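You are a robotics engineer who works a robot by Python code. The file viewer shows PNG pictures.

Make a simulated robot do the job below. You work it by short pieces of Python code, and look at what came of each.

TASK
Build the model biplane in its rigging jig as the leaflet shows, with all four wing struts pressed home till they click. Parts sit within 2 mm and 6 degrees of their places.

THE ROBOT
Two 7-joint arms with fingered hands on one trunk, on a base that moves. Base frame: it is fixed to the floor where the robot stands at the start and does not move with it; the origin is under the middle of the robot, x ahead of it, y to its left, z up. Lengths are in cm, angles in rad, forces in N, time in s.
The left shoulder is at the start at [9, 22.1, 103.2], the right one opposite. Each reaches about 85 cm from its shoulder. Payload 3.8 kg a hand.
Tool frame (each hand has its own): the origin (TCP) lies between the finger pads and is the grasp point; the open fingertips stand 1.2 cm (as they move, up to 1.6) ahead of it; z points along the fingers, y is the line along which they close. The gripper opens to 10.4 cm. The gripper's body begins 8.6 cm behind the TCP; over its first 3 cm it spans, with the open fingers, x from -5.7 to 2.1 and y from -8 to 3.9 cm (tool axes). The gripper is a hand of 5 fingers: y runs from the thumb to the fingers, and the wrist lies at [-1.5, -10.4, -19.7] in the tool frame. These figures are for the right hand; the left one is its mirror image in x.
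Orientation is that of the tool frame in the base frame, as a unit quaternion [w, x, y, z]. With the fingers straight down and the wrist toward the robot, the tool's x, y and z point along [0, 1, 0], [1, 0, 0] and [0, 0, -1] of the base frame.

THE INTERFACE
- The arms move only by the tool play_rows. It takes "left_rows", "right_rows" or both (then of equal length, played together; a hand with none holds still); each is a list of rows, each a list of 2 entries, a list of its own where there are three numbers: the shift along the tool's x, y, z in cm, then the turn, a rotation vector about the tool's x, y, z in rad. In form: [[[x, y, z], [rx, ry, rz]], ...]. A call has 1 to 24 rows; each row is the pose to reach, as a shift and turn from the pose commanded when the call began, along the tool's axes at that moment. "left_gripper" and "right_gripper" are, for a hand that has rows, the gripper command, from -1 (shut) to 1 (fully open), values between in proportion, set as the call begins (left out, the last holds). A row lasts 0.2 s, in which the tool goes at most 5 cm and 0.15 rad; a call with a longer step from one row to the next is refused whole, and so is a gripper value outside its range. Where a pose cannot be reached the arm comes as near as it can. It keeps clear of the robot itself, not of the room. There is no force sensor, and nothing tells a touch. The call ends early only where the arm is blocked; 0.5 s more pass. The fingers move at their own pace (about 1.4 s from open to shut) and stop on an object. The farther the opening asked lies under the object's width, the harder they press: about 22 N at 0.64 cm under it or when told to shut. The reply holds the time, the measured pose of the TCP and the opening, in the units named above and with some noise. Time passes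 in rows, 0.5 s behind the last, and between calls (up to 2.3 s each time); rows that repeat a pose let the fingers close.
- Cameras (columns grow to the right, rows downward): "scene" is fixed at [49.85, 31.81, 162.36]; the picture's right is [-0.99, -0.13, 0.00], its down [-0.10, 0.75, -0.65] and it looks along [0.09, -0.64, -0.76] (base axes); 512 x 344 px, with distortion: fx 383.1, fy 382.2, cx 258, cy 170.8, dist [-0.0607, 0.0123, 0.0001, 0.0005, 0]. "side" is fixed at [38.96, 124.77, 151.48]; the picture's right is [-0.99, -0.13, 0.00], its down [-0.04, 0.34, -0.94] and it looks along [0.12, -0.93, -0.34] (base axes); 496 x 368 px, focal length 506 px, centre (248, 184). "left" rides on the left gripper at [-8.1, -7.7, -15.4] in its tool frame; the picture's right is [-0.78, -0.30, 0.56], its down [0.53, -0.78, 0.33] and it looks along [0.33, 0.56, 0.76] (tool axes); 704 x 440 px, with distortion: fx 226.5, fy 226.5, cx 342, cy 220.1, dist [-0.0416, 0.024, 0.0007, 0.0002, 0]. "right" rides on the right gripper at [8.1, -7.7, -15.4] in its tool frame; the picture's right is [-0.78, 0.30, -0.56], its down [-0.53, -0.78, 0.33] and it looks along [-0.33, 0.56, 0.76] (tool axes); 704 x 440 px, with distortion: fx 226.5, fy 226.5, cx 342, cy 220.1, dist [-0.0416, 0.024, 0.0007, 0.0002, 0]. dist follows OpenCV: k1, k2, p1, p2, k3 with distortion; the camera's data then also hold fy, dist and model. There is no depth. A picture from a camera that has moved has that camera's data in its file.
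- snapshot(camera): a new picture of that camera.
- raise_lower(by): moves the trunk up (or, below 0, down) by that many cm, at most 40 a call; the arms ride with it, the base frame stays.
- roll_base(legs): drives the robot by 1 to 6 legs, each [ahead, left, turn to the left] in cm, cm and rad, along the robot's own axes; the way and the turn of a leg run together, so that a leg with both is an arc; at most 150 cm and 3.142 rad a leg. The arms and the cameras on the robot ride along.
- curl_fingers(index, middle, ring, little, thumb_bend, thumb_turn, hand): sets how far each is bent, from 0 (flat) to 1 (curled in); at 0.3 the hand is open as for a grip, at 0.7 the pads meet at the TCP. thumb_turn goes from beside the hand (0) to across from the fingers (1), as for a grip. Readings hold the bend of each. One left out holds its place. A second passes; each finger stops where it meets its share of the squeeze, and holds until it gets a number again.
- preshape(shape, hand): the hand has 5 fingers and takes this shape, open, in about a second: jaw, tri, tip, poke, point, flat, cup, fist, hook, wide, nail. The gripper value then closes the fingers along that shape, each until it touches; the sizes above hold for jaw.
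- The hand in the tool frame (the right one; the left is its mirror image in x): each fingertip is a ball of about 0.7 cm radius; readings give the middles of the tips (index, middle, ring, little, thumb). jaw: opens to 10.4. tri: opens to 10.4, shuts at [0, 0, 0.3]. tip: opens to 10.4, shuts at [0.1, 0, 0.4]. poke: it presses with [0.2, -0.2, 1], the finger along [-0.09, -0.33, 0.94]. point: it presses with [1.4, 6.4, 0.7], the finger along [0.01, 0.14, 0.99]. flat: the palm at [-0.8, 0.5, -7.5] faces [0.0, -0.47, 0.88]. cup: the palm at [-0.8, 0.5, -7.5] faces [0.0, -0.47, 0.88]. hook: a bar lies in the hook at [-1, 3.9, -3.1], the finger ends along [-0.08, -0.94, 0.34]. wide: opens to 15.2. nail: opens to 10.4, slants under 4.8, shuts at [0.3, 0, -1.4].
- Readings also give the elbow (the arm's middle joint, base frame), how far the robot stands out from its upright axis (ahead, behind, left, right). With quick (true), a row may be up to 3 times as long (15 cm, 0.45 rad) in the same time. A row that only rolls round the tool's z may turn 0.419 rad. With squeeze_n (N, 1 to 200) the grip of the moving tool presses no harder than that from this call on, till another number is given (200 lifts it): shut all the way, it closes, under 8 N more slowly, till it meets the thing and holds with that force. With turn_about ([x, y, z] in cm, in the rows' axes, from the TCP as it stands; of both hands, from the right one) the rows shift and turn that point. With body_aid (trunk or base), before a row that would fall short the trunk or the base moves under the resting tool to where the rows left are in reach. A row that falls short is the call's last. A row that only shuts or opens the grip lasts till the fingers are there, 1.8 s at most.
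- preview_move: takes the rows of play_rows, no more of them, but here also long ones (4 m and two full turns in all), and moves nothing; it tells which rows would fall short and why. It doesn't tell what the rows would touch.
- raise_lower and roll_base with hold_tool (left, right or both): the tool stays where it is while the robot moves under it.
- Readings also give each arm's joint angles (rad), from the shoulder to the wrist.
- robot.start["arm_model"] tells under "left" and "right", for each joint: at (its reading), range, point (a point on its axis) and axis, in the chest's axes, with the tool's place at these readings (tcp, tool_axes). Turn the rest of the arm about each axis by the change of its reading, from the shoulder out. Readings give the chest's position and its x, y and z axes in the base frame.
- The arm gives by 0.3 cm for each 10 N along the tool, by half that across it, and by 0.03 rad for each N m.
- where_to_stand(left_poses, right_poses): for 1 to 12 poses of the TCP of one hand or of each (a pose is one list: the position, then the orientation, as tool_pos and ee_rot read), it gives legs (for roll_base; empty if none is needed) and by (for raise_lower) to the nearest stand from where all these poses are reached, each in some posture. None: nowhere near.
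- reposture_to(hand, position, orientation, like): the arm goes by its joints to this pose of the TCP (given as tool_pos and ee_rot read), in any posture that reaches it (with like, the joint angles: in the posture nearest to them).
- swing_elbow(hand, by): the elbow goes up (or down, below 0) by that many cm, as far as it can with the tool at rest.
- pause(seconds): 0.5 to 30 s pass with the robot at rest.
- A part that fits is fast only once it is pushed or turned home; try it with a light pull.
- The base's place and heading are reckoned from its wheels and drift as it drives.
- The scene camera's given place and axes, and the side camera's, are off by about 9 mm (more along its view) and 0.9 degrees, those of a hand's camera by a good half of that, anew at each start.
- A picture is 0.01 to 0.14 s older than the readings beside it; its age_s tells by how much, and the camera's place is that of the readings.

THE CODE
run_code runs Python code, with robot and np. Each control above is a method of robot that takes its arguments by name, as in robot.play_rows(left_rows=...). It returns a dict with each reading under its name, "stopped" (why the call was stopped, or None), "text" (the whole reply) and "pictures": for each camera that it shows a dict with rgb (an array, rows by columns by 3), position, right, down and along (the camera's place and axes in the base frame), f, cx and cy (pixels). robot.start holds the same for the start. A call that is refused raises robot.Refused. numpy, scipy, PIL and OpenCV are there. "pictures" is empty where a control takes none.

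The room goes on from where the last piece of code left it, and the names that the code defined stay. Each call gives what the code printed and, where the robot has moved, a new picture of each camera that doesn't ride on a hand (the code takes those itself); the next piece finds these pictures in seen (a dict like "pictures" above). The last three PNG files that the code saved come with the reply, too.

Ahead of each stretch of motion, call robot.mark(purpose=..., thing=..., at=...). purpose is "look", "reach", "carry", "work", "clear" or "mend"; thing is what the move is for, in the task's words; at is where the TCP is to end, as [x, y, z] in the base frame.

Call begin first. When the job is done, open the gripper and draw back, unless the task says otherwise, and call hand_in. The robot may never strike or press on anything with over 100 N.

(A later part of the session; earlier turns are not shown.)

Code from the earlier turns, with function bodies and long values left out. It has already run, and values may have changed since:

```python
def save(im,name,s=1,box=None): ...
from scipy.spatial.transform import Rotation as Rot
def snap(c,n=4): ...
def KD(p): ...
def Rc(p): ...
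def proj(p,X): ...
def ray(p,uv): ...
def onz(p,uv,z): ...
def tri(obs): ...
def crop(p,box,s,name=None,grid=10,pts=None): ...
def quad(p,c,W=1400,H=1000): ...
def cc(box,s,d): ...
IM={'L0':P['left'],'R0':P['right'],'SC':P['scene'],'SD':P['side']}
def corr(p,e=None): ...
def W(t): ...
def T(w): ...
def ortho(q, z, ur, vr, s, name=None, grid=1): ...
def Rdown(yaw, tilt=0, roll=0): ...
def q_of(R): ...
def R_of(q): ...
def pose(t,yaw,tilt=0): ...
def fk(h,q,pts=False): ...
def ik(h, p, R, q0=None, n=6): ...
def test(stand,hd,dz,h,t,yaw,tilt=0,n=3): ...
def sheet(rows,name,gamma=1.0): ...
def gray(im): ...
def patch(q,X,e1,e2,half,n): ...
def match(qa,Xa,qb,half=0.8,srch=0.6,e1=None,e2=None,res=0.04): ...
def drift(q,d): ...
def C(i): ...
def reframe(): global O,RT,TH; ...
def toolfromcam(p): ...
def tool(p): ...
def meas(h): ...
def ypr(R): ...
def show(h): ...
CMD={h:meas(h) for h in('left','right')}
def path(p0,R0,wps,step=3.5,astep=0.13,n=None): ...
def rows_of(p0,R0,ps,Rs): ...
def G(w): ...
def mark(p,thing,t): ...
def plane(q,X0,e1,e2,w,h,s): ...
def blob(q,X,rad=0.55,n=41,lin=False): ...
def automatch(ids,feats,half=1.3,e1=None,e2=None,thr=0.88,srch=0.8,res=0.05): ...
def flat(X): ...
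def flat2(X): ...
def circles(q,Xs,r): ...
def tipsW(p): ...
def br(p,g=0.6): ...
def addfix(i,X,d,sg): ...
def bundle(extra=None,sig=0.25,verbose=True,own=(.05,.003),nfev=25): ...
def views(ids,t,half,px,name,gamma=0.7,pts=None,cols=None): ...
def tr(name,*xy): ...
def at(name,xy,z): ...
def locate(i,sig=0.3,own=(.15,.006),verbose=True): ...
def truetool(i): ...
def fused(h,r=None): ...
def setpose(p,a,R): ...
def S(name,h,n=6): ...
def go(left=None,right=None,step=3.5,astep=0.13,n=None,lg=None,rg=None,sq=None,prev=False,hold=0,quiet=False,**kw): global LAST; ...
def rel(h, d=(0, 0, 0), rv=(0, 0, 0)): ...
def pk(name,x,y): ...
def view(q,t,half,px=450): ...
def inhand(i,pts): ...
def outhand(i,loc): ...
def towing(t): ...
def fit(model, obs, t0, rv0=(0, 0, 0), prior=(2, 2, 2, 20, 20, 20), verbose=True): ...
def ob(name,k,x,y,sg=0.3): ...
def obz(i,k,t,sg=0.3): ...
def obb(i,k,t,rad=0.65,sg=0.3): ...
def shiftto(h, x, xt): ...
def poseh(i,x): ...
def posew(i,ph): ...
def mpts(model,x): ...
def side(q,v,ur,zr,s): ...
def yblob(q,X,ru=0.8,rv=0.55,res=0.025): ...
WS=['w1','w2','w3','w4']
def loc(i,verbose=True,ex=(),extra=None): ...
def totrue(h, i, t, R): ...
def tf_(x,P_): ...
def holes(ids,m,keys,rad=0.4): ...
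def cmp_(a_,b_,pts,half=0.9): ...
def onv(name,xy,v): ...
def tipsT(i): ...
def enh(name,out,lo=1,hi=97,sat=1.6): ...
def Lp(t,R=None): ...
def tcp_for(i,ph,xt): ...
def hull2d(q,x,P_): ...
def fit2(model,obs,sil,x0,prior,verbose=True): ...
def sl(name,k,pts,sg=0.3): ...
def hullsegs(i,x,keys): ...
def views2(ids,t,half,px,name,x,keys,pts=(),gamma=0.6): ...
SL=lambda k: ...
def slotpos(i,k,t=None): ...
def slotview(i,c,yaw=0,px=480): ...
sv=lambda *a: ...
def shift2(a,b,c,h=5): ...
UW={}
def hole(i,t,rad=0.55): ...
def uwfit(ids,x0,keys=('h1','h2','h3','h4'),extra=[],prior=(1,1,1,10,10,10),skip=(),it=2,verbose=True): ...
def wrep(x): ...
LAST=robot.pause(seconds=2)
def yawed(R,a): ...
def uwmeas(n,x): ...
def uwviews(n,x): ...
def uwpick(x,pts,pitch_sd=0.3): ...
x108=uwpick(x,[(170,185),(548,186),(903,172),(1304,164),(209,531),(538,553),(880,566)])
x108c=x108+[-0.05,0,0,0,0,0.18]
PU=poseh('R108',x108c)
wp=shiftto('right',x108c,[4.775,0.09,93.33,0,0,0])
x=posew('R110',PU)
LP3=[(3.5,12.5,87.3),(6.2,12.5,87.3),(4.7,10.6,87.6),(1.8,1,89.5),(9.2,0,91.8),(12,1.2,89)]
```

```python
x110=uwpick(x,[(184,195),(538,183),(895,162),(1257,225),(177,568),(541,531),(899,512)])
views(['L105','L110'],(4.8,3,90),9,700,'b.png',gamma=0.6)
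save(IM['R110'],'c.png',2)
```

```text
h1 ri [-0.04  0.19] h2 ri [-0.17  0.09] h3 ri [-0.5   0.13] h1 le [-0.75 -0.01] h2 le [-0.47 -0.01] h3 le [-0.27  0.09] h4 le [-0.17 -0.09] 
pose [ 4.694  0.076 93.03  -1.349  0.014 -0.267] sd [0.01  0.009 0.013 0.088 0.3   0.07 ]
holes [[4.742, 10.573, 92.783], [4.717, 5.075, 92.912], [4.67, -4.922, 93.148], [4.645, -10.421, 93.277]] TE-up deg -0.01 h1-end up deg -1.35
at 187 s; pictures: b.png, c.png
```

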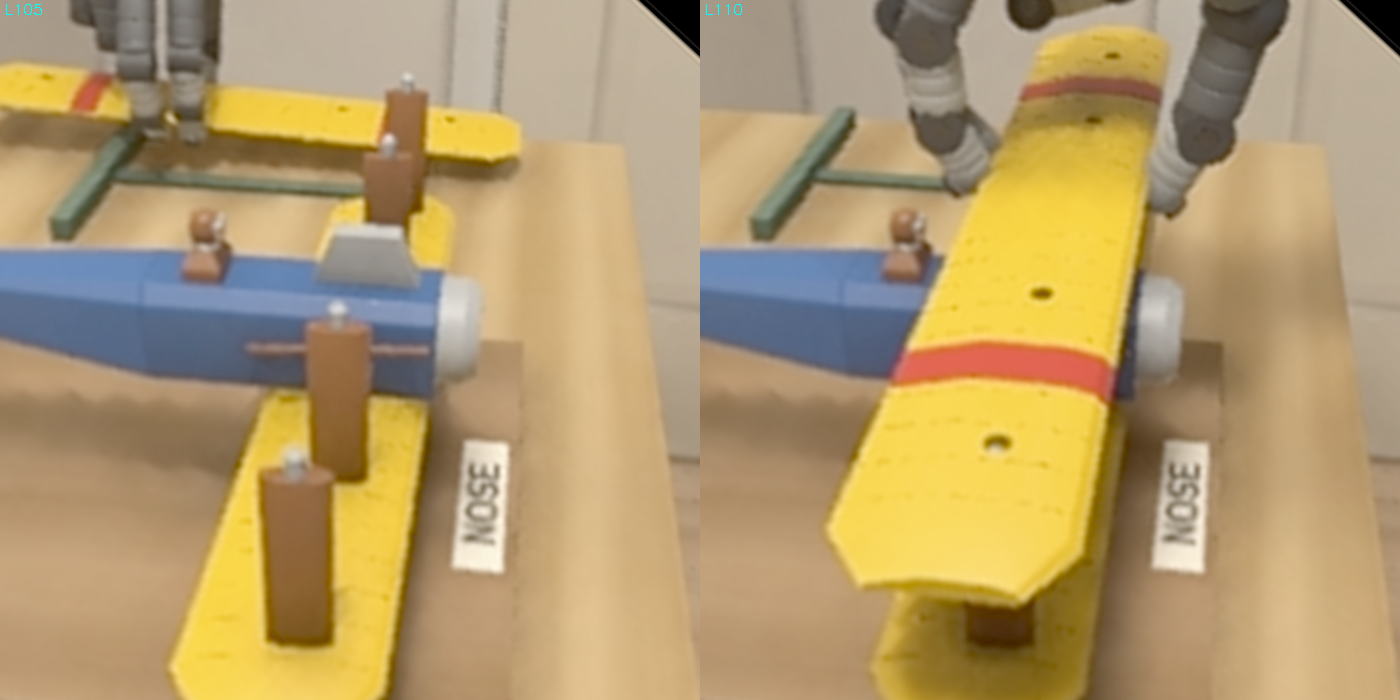

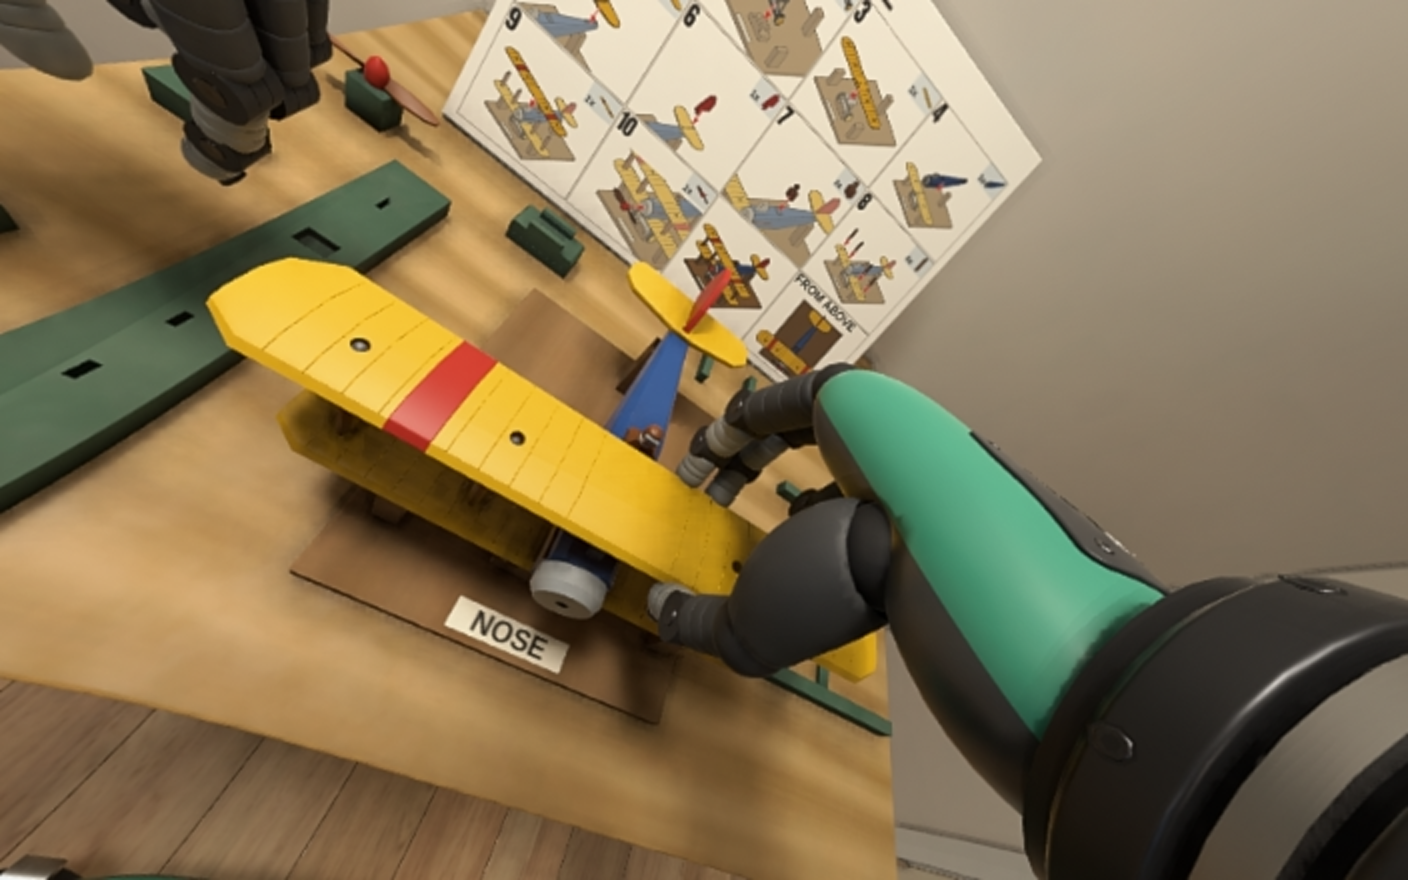

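```python
go(right=[rel('right',(0.1,0.02,0.0),(0.1,0,0.3)),rel('right',(0.1,0.02,-0.25),(0.3,0,0.3))],n=3,step=0.12)
S('R111','right');S('L111','left');loc('L111',ex=WS);loc('R111',ex=WS)
x=posew('R111',PU);print(x);print(LAST['right_fingertips'])
cmp_('L110','L111',LP3)
uwviews(111,x)
```

```text
right T [ 5.199 -2.816 92.325] ypr [ 0.43 -6.68  0.25] err [ 0.007 -0.086 -0.009] [-0.2  -0.25 -0.31] w 3.96 q [ 1.85  0.63 -1.32  2.26  0.95 -1.75  1.48]
L111 n 12 rms 0.08 {} own [-0.004  0.053 -0.006  0.001  0.002 -0.   ] tool [ 9.261 20.581 91.258] [-90.145  -0.106   0.068] minus given [0.063 0.044 0.006]
    ['n0']
R111 n 22 rms 0.07 {} own [-0.096 -0.079  0.025 -0.     0.    -0.   ] tool [ 5.252 -2.703 92.284] [ 0.422 -6.687  0.264] minus given [ 0.053  0.113 -0.041]
    ['n0', 'n1']
[ 4.801  0.1   92.711 -0.101 -0.009 -0.104]
[[0.96, 2.65, 0.4], [-0.9, 2.75, 0.43], [-2.57, -0.43, -6.47], [-3.7, -0.57, -7.11], [0.08, -2.82, 0.32]]
L110 L111 (3.5, 12.5, 87.3) [-0.001  0.006] 1.0
L110 L111 (6.2, 12.5, 87.3) [0.033 0.007] 0.99
L110 L111 (4.7, 10.6, 87.6) [ 0.02 -0.04] 0.98
L110 L111 (1.8, 1, 89.5) [0.006 0.001] 1.0
L110 L111 (9.2, 0, 91.8) [0.005 0.002] 1.0
L110 L111 (12, 1.2, 89) [0.003 0.002] 0.91
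at 188 s; pictures: scene, side, a.png
```

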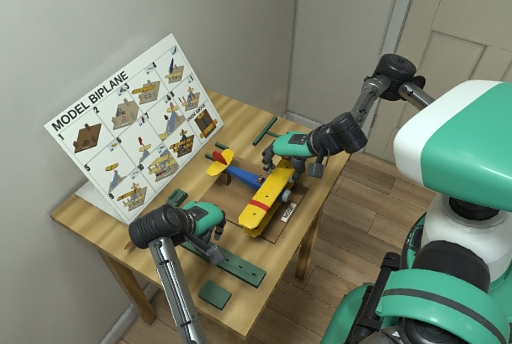

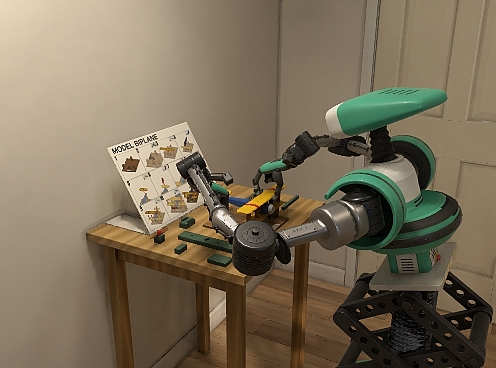

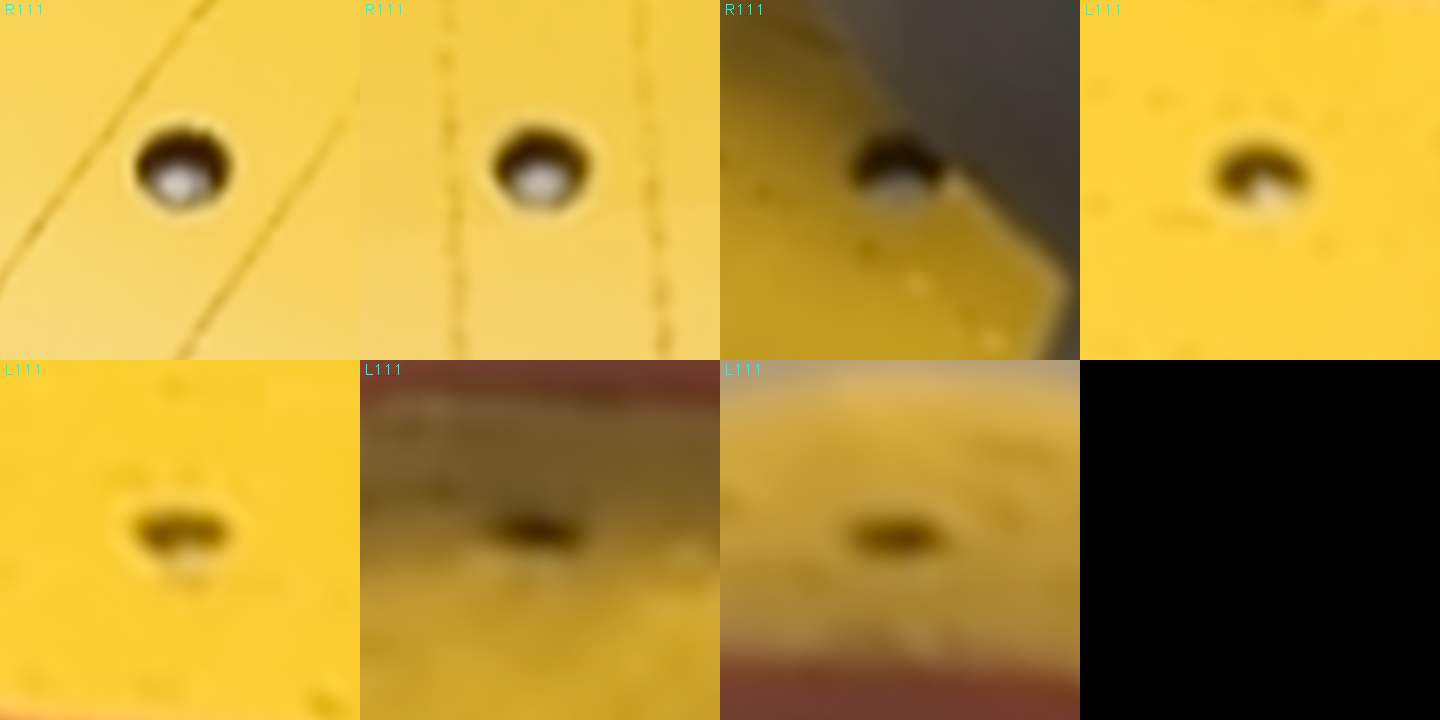

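```python
x111=uwpick(x,[(184,168),(541,168),(898,168),(1261,177),(181,536),(536,532),(898,538)])
go(right=[rel('right',(-0.02,-0.01,-0.3))],n=2)
S('R112','right');S('L112','left');loc('L112',ex=WS);loc('R112',ex=WS)
x=posew('R112',PU);print(x);print(LAST['right_fingertips'])
cmp_('L110','L112',LP3)
uwviews(112,x)
views(['L105','L112'],(4.8,3,90),9,700,'b.png',gamma=0.6)
```

```text
h1 ri [-0.05  0.15] h2 ri [-0.12  0.12] h3 ri [-0.27  0.02] h1 le [-0.57 -0.02] h2 le [-0.43  0.02] h3 le [-0.01  0.03] h4 le [-0.19 -0.09] 
pose [ 4.83   0.095 92.76  -0.031 -0.009 -0.126] sd [0.009 0.008 0.012 0.083 0.3   0.066]
holes [[4.853, 10.595, 92.755], [4.841, 5.095, 92.757], [4.819, -4.905, 92.763], [4.807, -10.405, 92.766]] TE-up deg 0.01 h1-end up deg -0.03
right T [ 5.227 -2.81  92.054] ypr [ 0.45 -6.72  0.27] err [ 0.055 -0.07   0.021] [-0.17 -0.29 -0.28] w 3.3 q [ 1.84  0.64 -1.32  2.27  0.94 -1.74  1.48]
L112 n 12 rms 0.08 {} own [-0.003  0.049  0.011  0.001  0.001 -0.001] tool [ 9.261 20.587 91.228] [-90.135  -0.129   0.061] minus given [ 0.057  0.041 -0.016]
    ['n0']
R112 n 22 rms 0.06 {} own [-0.053 -0.061 -0.013 -0.    -0.001 -0.001] tool [ 5.264 -2.737 92.078] [ 0.415 -6.784  0.274] minus given [0.032 0.071 0.013]
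    ['n0', 'n1']
[ 4.814  0.067 92.505 -0.09  -0.106 -0.11 ]
[[0.92, 1.99, 0.25], [-0.94, 2.1, 0.27], [-2.57, -0.43, -6.47], [-3.7, -0.57, -7.11], [0.05, -1.68, 0.09]]
L110 L112 (3.5, 12.5, 87.3) [-0.173 -0.099] 0.93
L110 L112 (6.2, 12.5, 87.3) [-0.159 -0.029] 0.96
L110 L112 (1.8, 1, 89.5) [-0.186  0.015] 0.98
L110 L112 (9.2, 0, 91.8) [-0.196 -0.194] 0.98
at 191 s; pictures: scene, side, a.png, b.png
```

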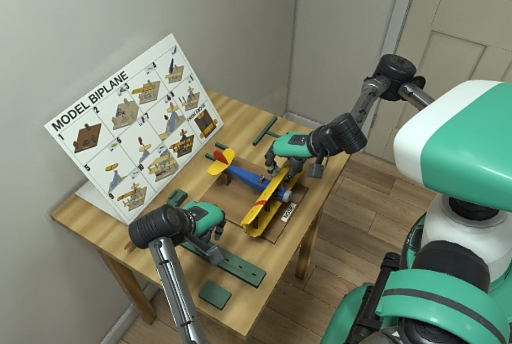

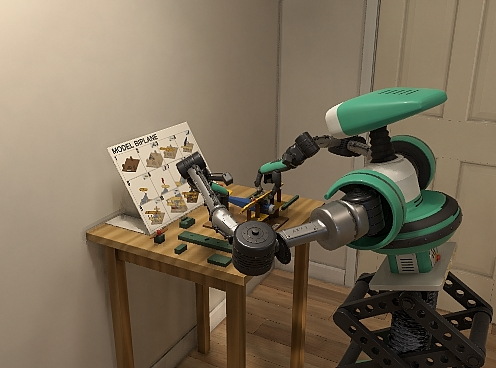

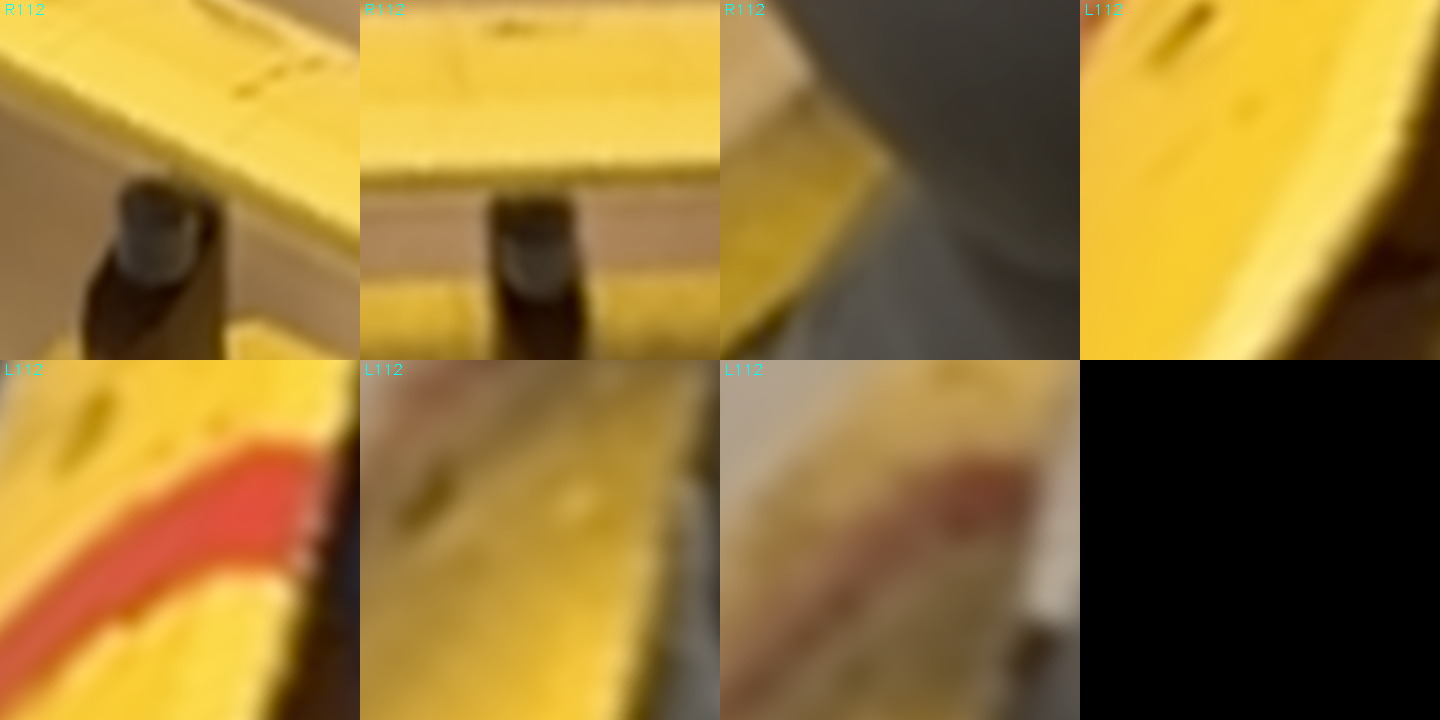

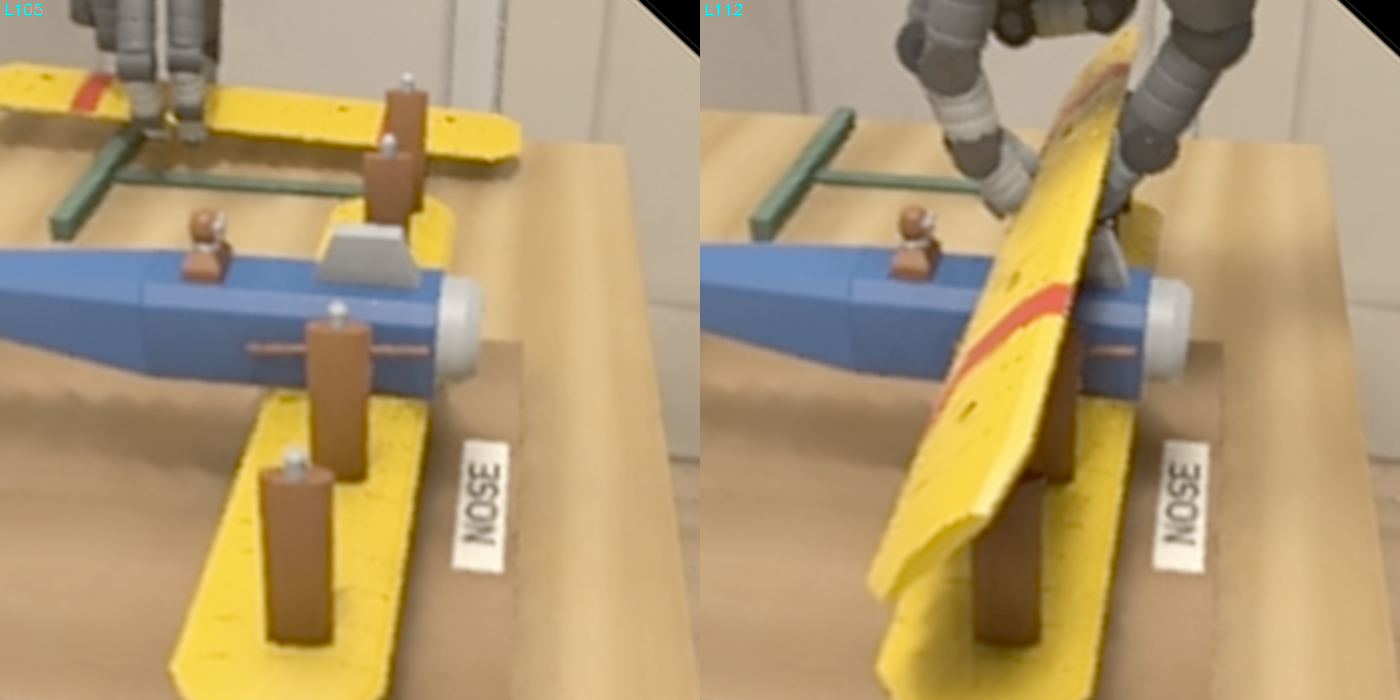

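```python
S('SC112','scene',10);S('SD112','side',10)
print(tipsT('R112'));print(LAST['right_bend'],LAST['right_grip_width'])
save(IM['R112'],'a.png',2)
views(['L112'],(5,-1,92.5),5.5,1000,'b.png',gamma=0.6)
views(['SC112','SD112'],(5,0,91),11,750,'c.png',gamma=0.6)
```

```text
[[ 7.263 -1.801 92.069]
 [ 7.389 -3.66  92.054]
 [ 4.093 -5.346 98.44 ]
 [ 3.888 -6.481 99.053]
 [ 3.606 -2.698 91.791]]
[0.61, 0.6, 1.0, 1.0, 0.59, 1.0] 3.3
at 191 s; pictures: a.png, b.png, c.png
```

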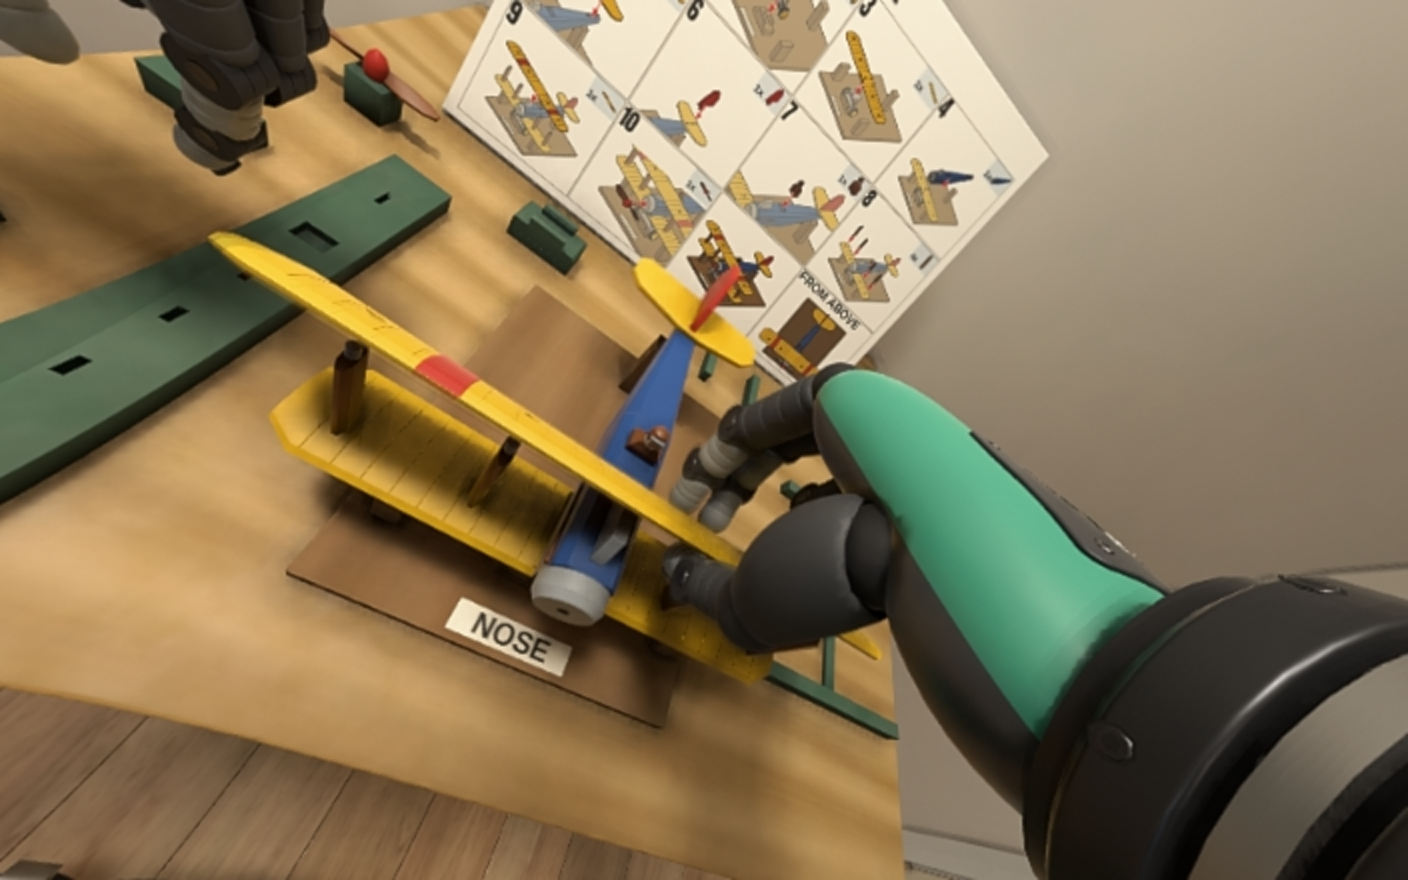

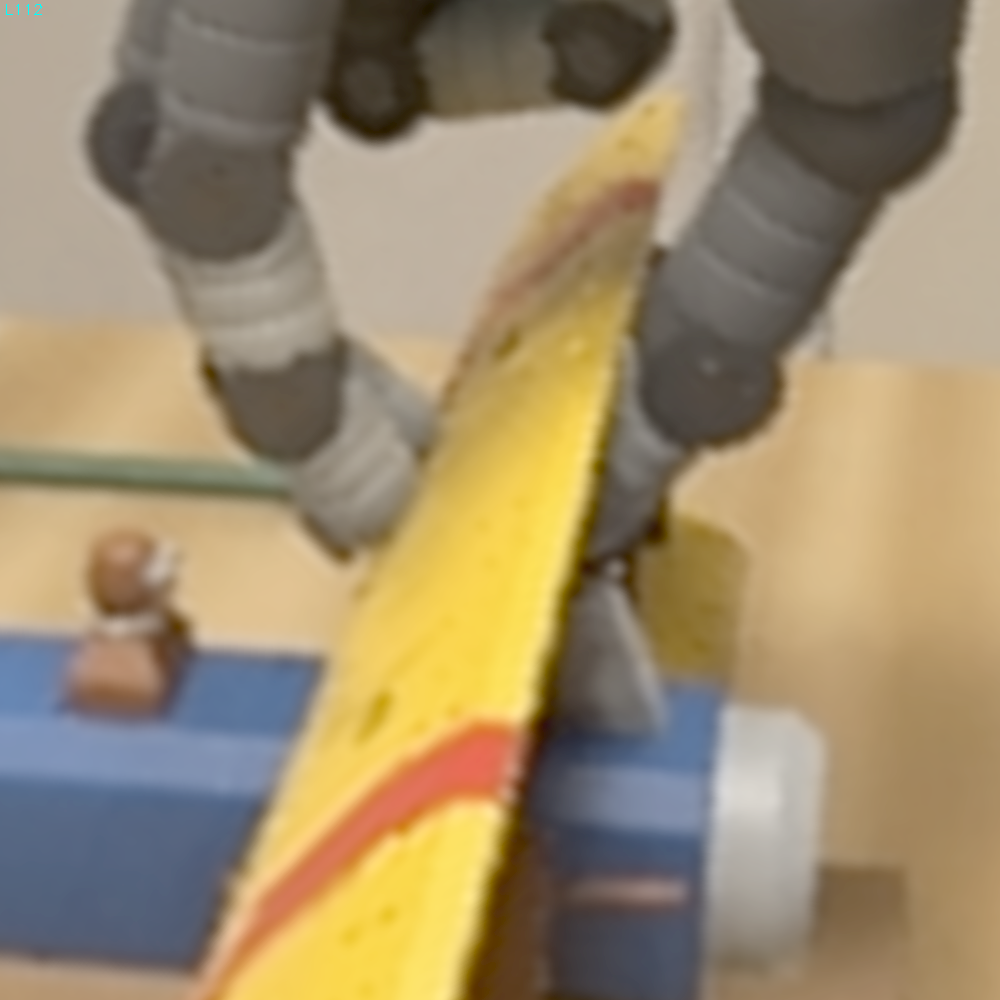

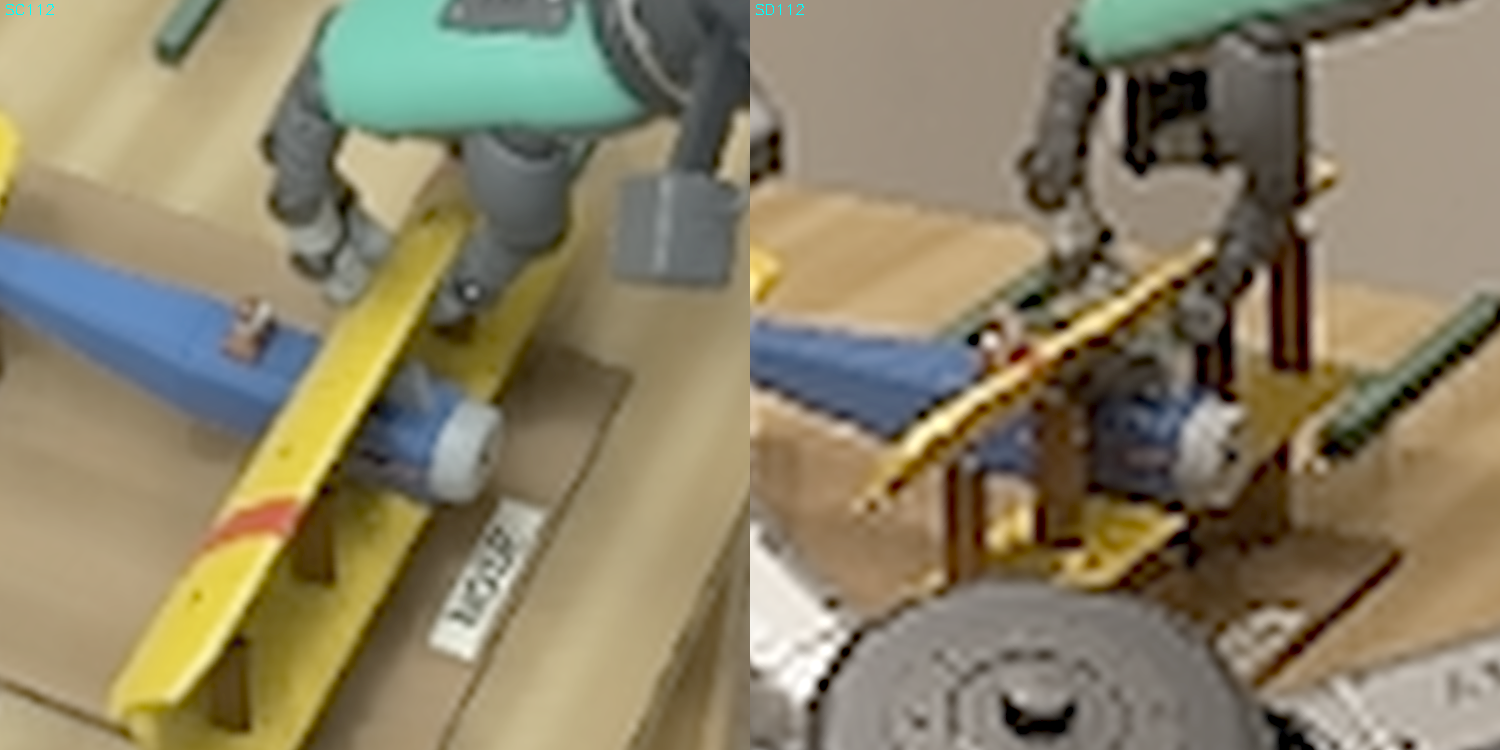

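```python
views(['L112','R112','SC112'],(5.8,11,92.8),4.2,500,'a.png',gamma=0.7)
views(['L112','R112','SC112'],(5.8,-11,92.8),4.2,500,'b.png',gamma=0.6)
views(['L112','R112','SC112'],(5.5,4,92.8),4.2,500,'c.png',gamma=0.6)
```

```text
at 191 s; pictures: a.png, b.png, c.png
```

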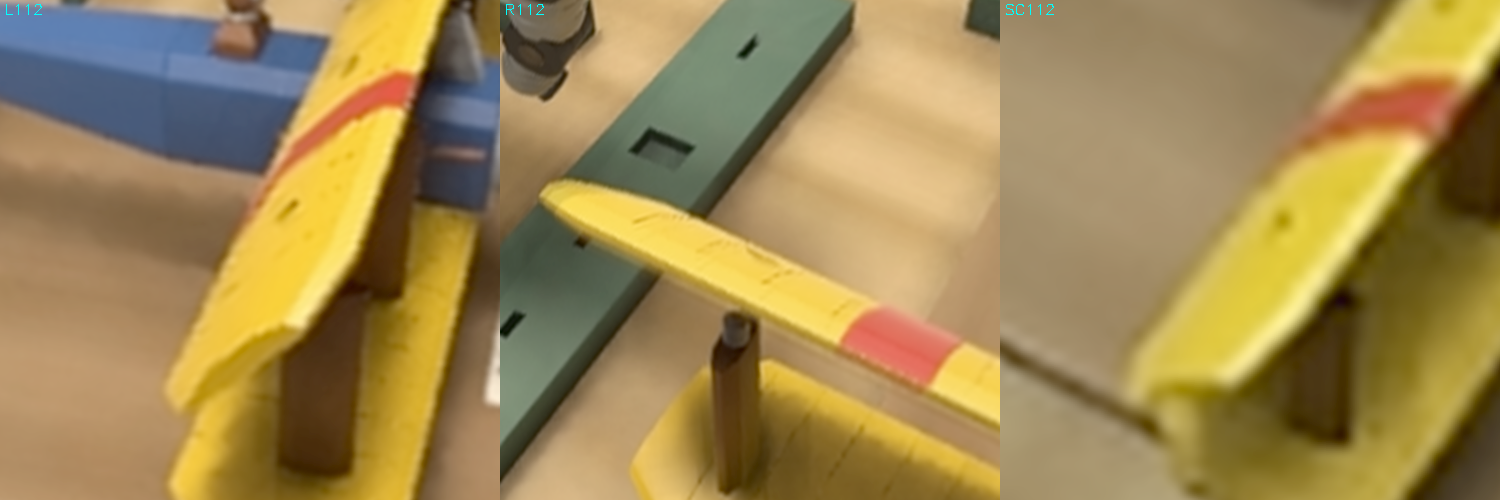

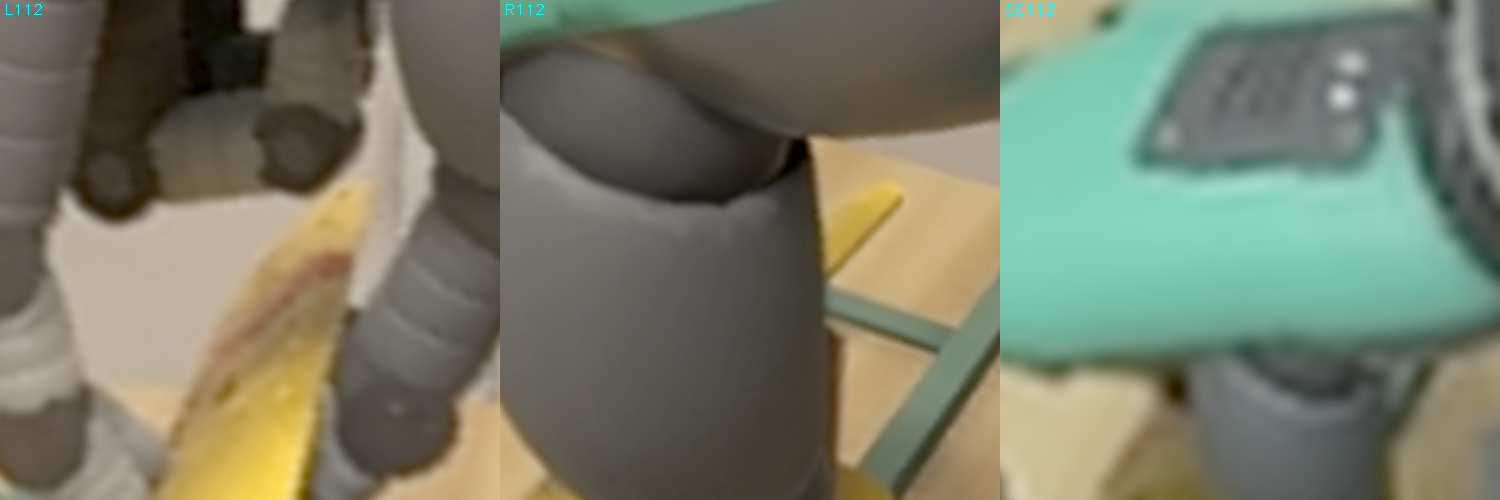

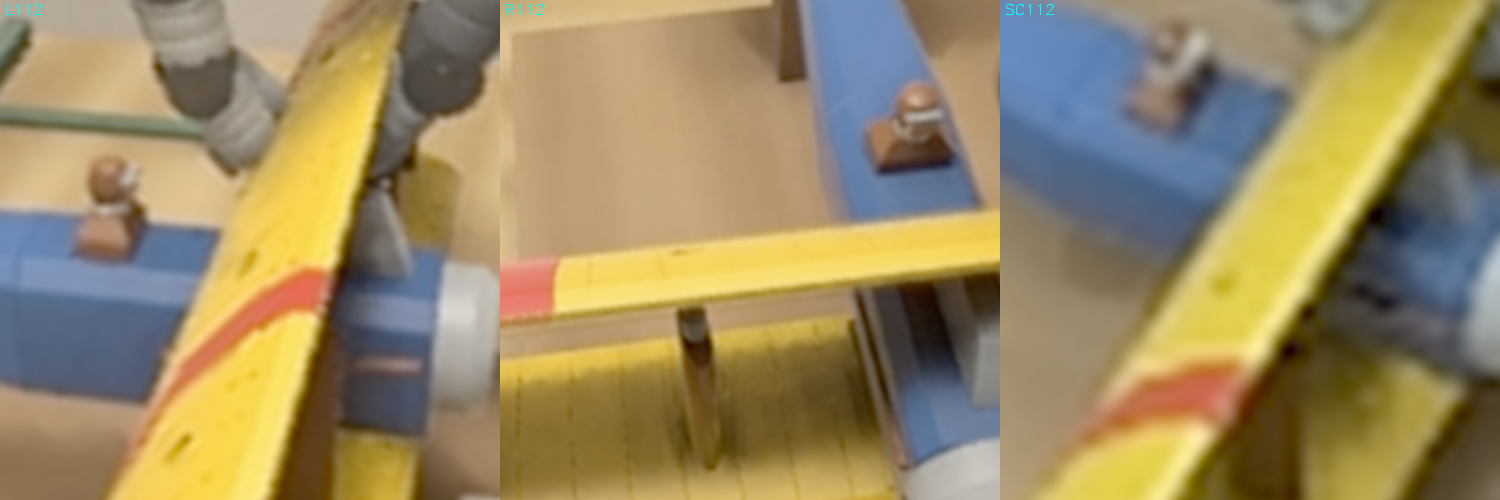

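```python
obs=[ob('a.png','h1',287,209,.3),ob('a.png','h1',760,255,.4),ob('c.png','h2',247,262,.3),ob('c.png','h2',682,252,.4),ob('b.png','h3',226,391,.3),
 ob('a.png','h1',1283,221,.4),ob('c.png','h2',1222,281,.4),ob('a.png','A',166,390,.8),ob('a.png','B',183,412,.8),ob('a.png','Cc',283,327,.8),ob('a.png','D',303,330,.8),ob('a.png','D',543,197,.8),ob('b.png','Dr',900,197,.8),ob('b.png','Dr',372,190,.8)]
x112=fit(UW,obs,[5.5,0.1,93.1],[0,48,0],prior=(2,2,2,10,30,10));wrep(x112)
P=mpts(UW,x112); print({k:P[k].round(2).tolist() for k in P})
views(['L112','R112'],(5.5,5,92.8),11,750,'a.png',gamma=0.6,pts=[P[k] for k in P])
views(['L111','L112','R111','R112'],(4.8,13,92.5),3,400,'b.png',gamma=0.7)
```

```text
h1 le [0.07 0.39] h1 ri [-1.89 -0.52] h2 le [ 0.12 -0.03] h2 ri [-0.13  0.31] h3 le [0.03 0.03] h1 sc [0.37 0.37] h2 sc [0.42 0.52] A le [-2.72 -0.28] B le [-0.97  0.85] Cc le [-0.96 -1.04] D le [ -5.53 -18.62] D ri [13.44  9.68] Dr ri [ 0.23 -0.68] Dr le [-1.09 -0.9 ] 
pose [ 5.373  0.145 92.982  2.257 46.794  1.522] sd [0.021 0.023 0.025 0.15  1.881 0.154]
holes [[5.284, 10.634, 93.458], [5.331, 5.14, 93.209], [5.416, -4.849, 92.754], [5.462, -10.344, 92.505]] TE-up deg -46.73 h1-end up deg 2.6
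{'A': [6.85, 12.98, 91.41], 'B': [6.11, 14.2, 91.98], 'Cc': [4.47, 14.06, 94.1], 'D': [3.7, 12.82, 94.75], 'E': [4.08, 12.82, 94.77], 'h1': [5.28, 10.63, 93.46], 'h2': [5.33, 5.14, 93.21], 'h3': [5.42, -4.85, 92.75], 'h4': [5.46, -10.34, 92.5], 'Ar': [7.07, -12.47, 90.26], 'Br': [6.35, -13.74, 90.71], 'Ccr': [4.7, -13.83, 92.83], 'Dr': [3.92, -12.66, 93.59], 'Er': [4.29, -12.66, 93.61]}
at 191 s; pictures: a.png, b.png
```

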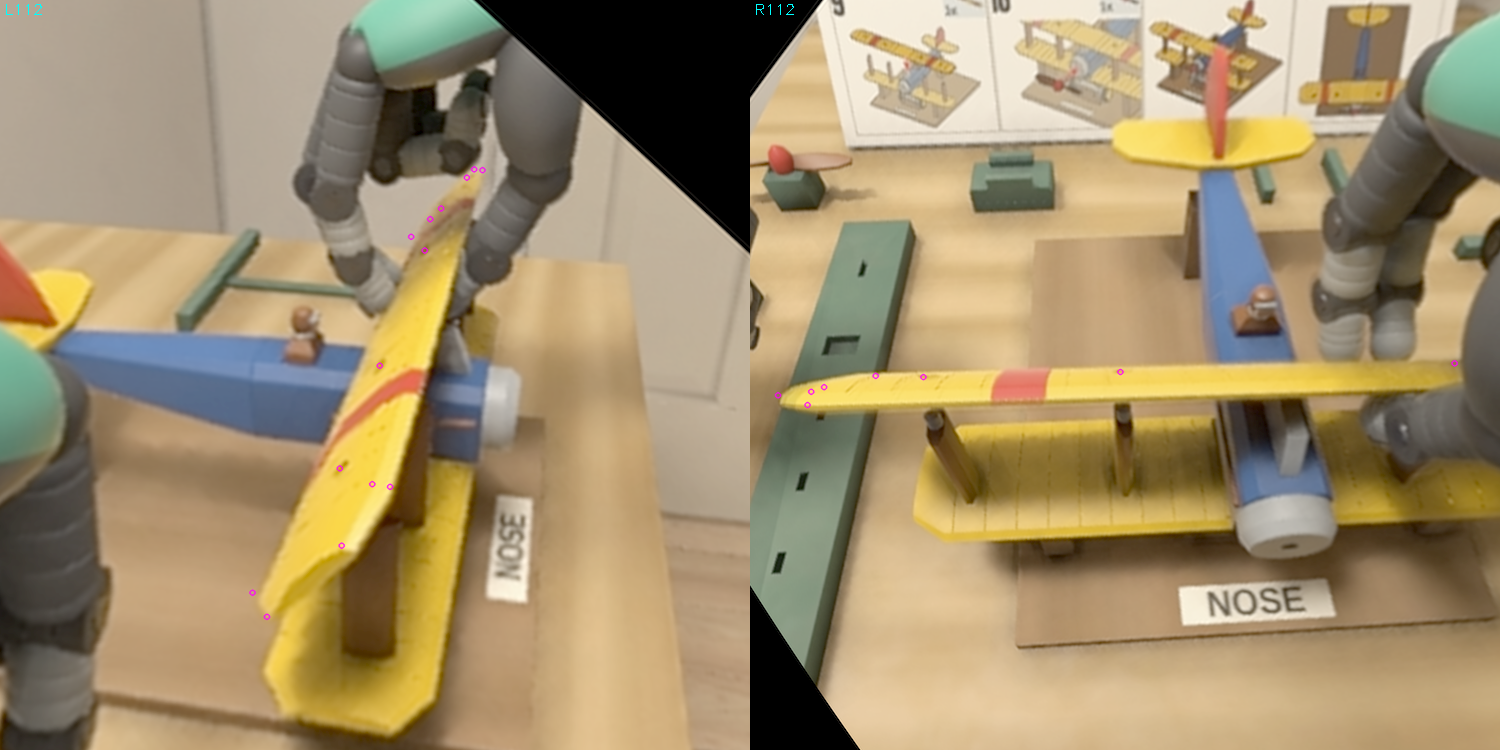

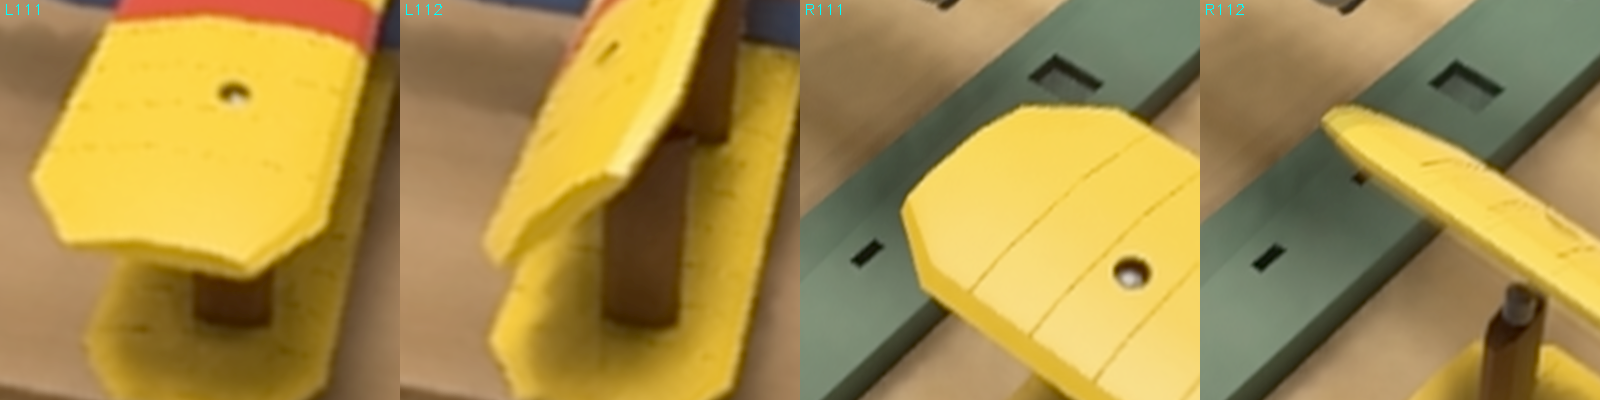

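```python
def towing(X,x): return (X-x[:3])@Rot.from_rotvec(np.radians(x[3:])).as_matrix()
for k,a_,b_ in [('F',(250,275),(902,213)),('Cc',(243,262),(909,200)),('D',(328,222),(921,286)),('A',(32,180),(1118,109)),('B',(64,240),(1025,106))]:
    X,r=tr('b.png',a_,b_); print(k,towing(X,x111).round(2),r,UW.get(k))
UW['F']=np.array([-1.1,14.0,-0.38]);UW['Fr']=UW['F']*[1,-1,1]
views(['L112','R112','SC112'],(5.8,11,92.8),4.2,500,'a.png',gamma=0.7)
views(['L112','R112','SC112'],(5.8,-11,92.8),4.2,500,'b.png',gamma=0.6)
obs=[ob('a.png','h1',287,209,.3),ob('a.png','h1',760,255,.4),ob('c.png','h2',247,262,.3),ob('c.png','h2',682,252,.4),ob('b.png','h3',226,391,.3),
 ob('a.png','h1',1283,221,.4),ob('c.png','h2',1222,281,.4),ob('a.png','A',166,390,.8),ob('a.png','B',183,412,.8),ob('a.png','Cc',283,327,.8),ob('a.png','F',303,330,.8),ob('a.png','F',543,197,.8),ob('b.png','Dr',372,190,.8)]
x112=fit(UW,obs,[5.5,0.1,93.1],[0,52,0],prior=(2,2,2,10,30,10));wrep(x112)
P=mpts(UW,x112); print({k:P[k].round(2).tolist() for k in P})
views(['L112','R112'],(5.5,5,92.8),11,750,'a.png',gamma=0.6,pts=[P[k] for k in P])
views(['R112'],(5.5,-10,92.8),5,600,'b.png',gamma=0.6,pts=[P[k] for k in P])
```

```text
F [-1.06 14.01 -0.52] 0.2 None
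Cc [-0.94 13.97 -0.31] 0.4 [-0.893 13.963 -0.244]
D [-1.96 12.79 -0.36] 0.6 [-1.938 12.755 -0.324]
A [ 2.69 12.8  -0.47] 0.6 [ 2.651 12.737 -0.315]
B [ 1.77 13.98 -0.47] 0.5 [ 1.779 13.985 -0.497]
h1 le [0.02 0.66] h1 ri [-0.23  0.74] h2 le [0.04 0.2 ] h2 ri [0.88 0.98] h3 le [-0.13  0.09] h1 sc [0.4  0.23] h2 sc [0.44 0.36] A le [-2.83 -0.22] B le [-1.09  0.94] Cc le [-1.02 -0.7 ] F le [-1.75 -0.38] F ri [-2.32 -2.16] Dr le [-1.31 -0.94] 
pose [ 5.409  0.064 92.94   2.083 46.72   1.409] sd [0.025 0.021 0.026 0.174 2.244 0.164]
holes [[5.325, 10.554, 93.38], [5.369, 5.059, 93.149], [5.448, -4.932, 92.73], [5.492, -10.427, 92.499]] TE-up deg -46.66 h1-end up deg 2.4
{'A': [6.89, 12.89, 91.33], 'B': [6.16, 14.11, 91.89], 'Cc': [4.51, 13.99, 94.01], 'D': [3.74, 12.74, 94.66], 'E': [4.12, 12.74, 94.68], 'h1': [5.33, 10.55, 93.38], 'h2': [5.37, 5.06, 93.15], 'h3': [5.45, -4.93, 92.73], 'h4': [5.49, -10.43, 92.5], 'Ar': [7.1, -12.56, 90.26], 'Br': [6.38, -13.83, 90.72], 'Ccr': [4.73, -13.91, 92.84], 'Dr': [3.95, -12.74, 93.59], 'Er': [4.32, -12.74, 93.61], 'F': [4.27, 14.02, 94.07], 'Fr': [4.49, -13.95, 92.89]}
at 191 s; pictures: a.png, b.png
```

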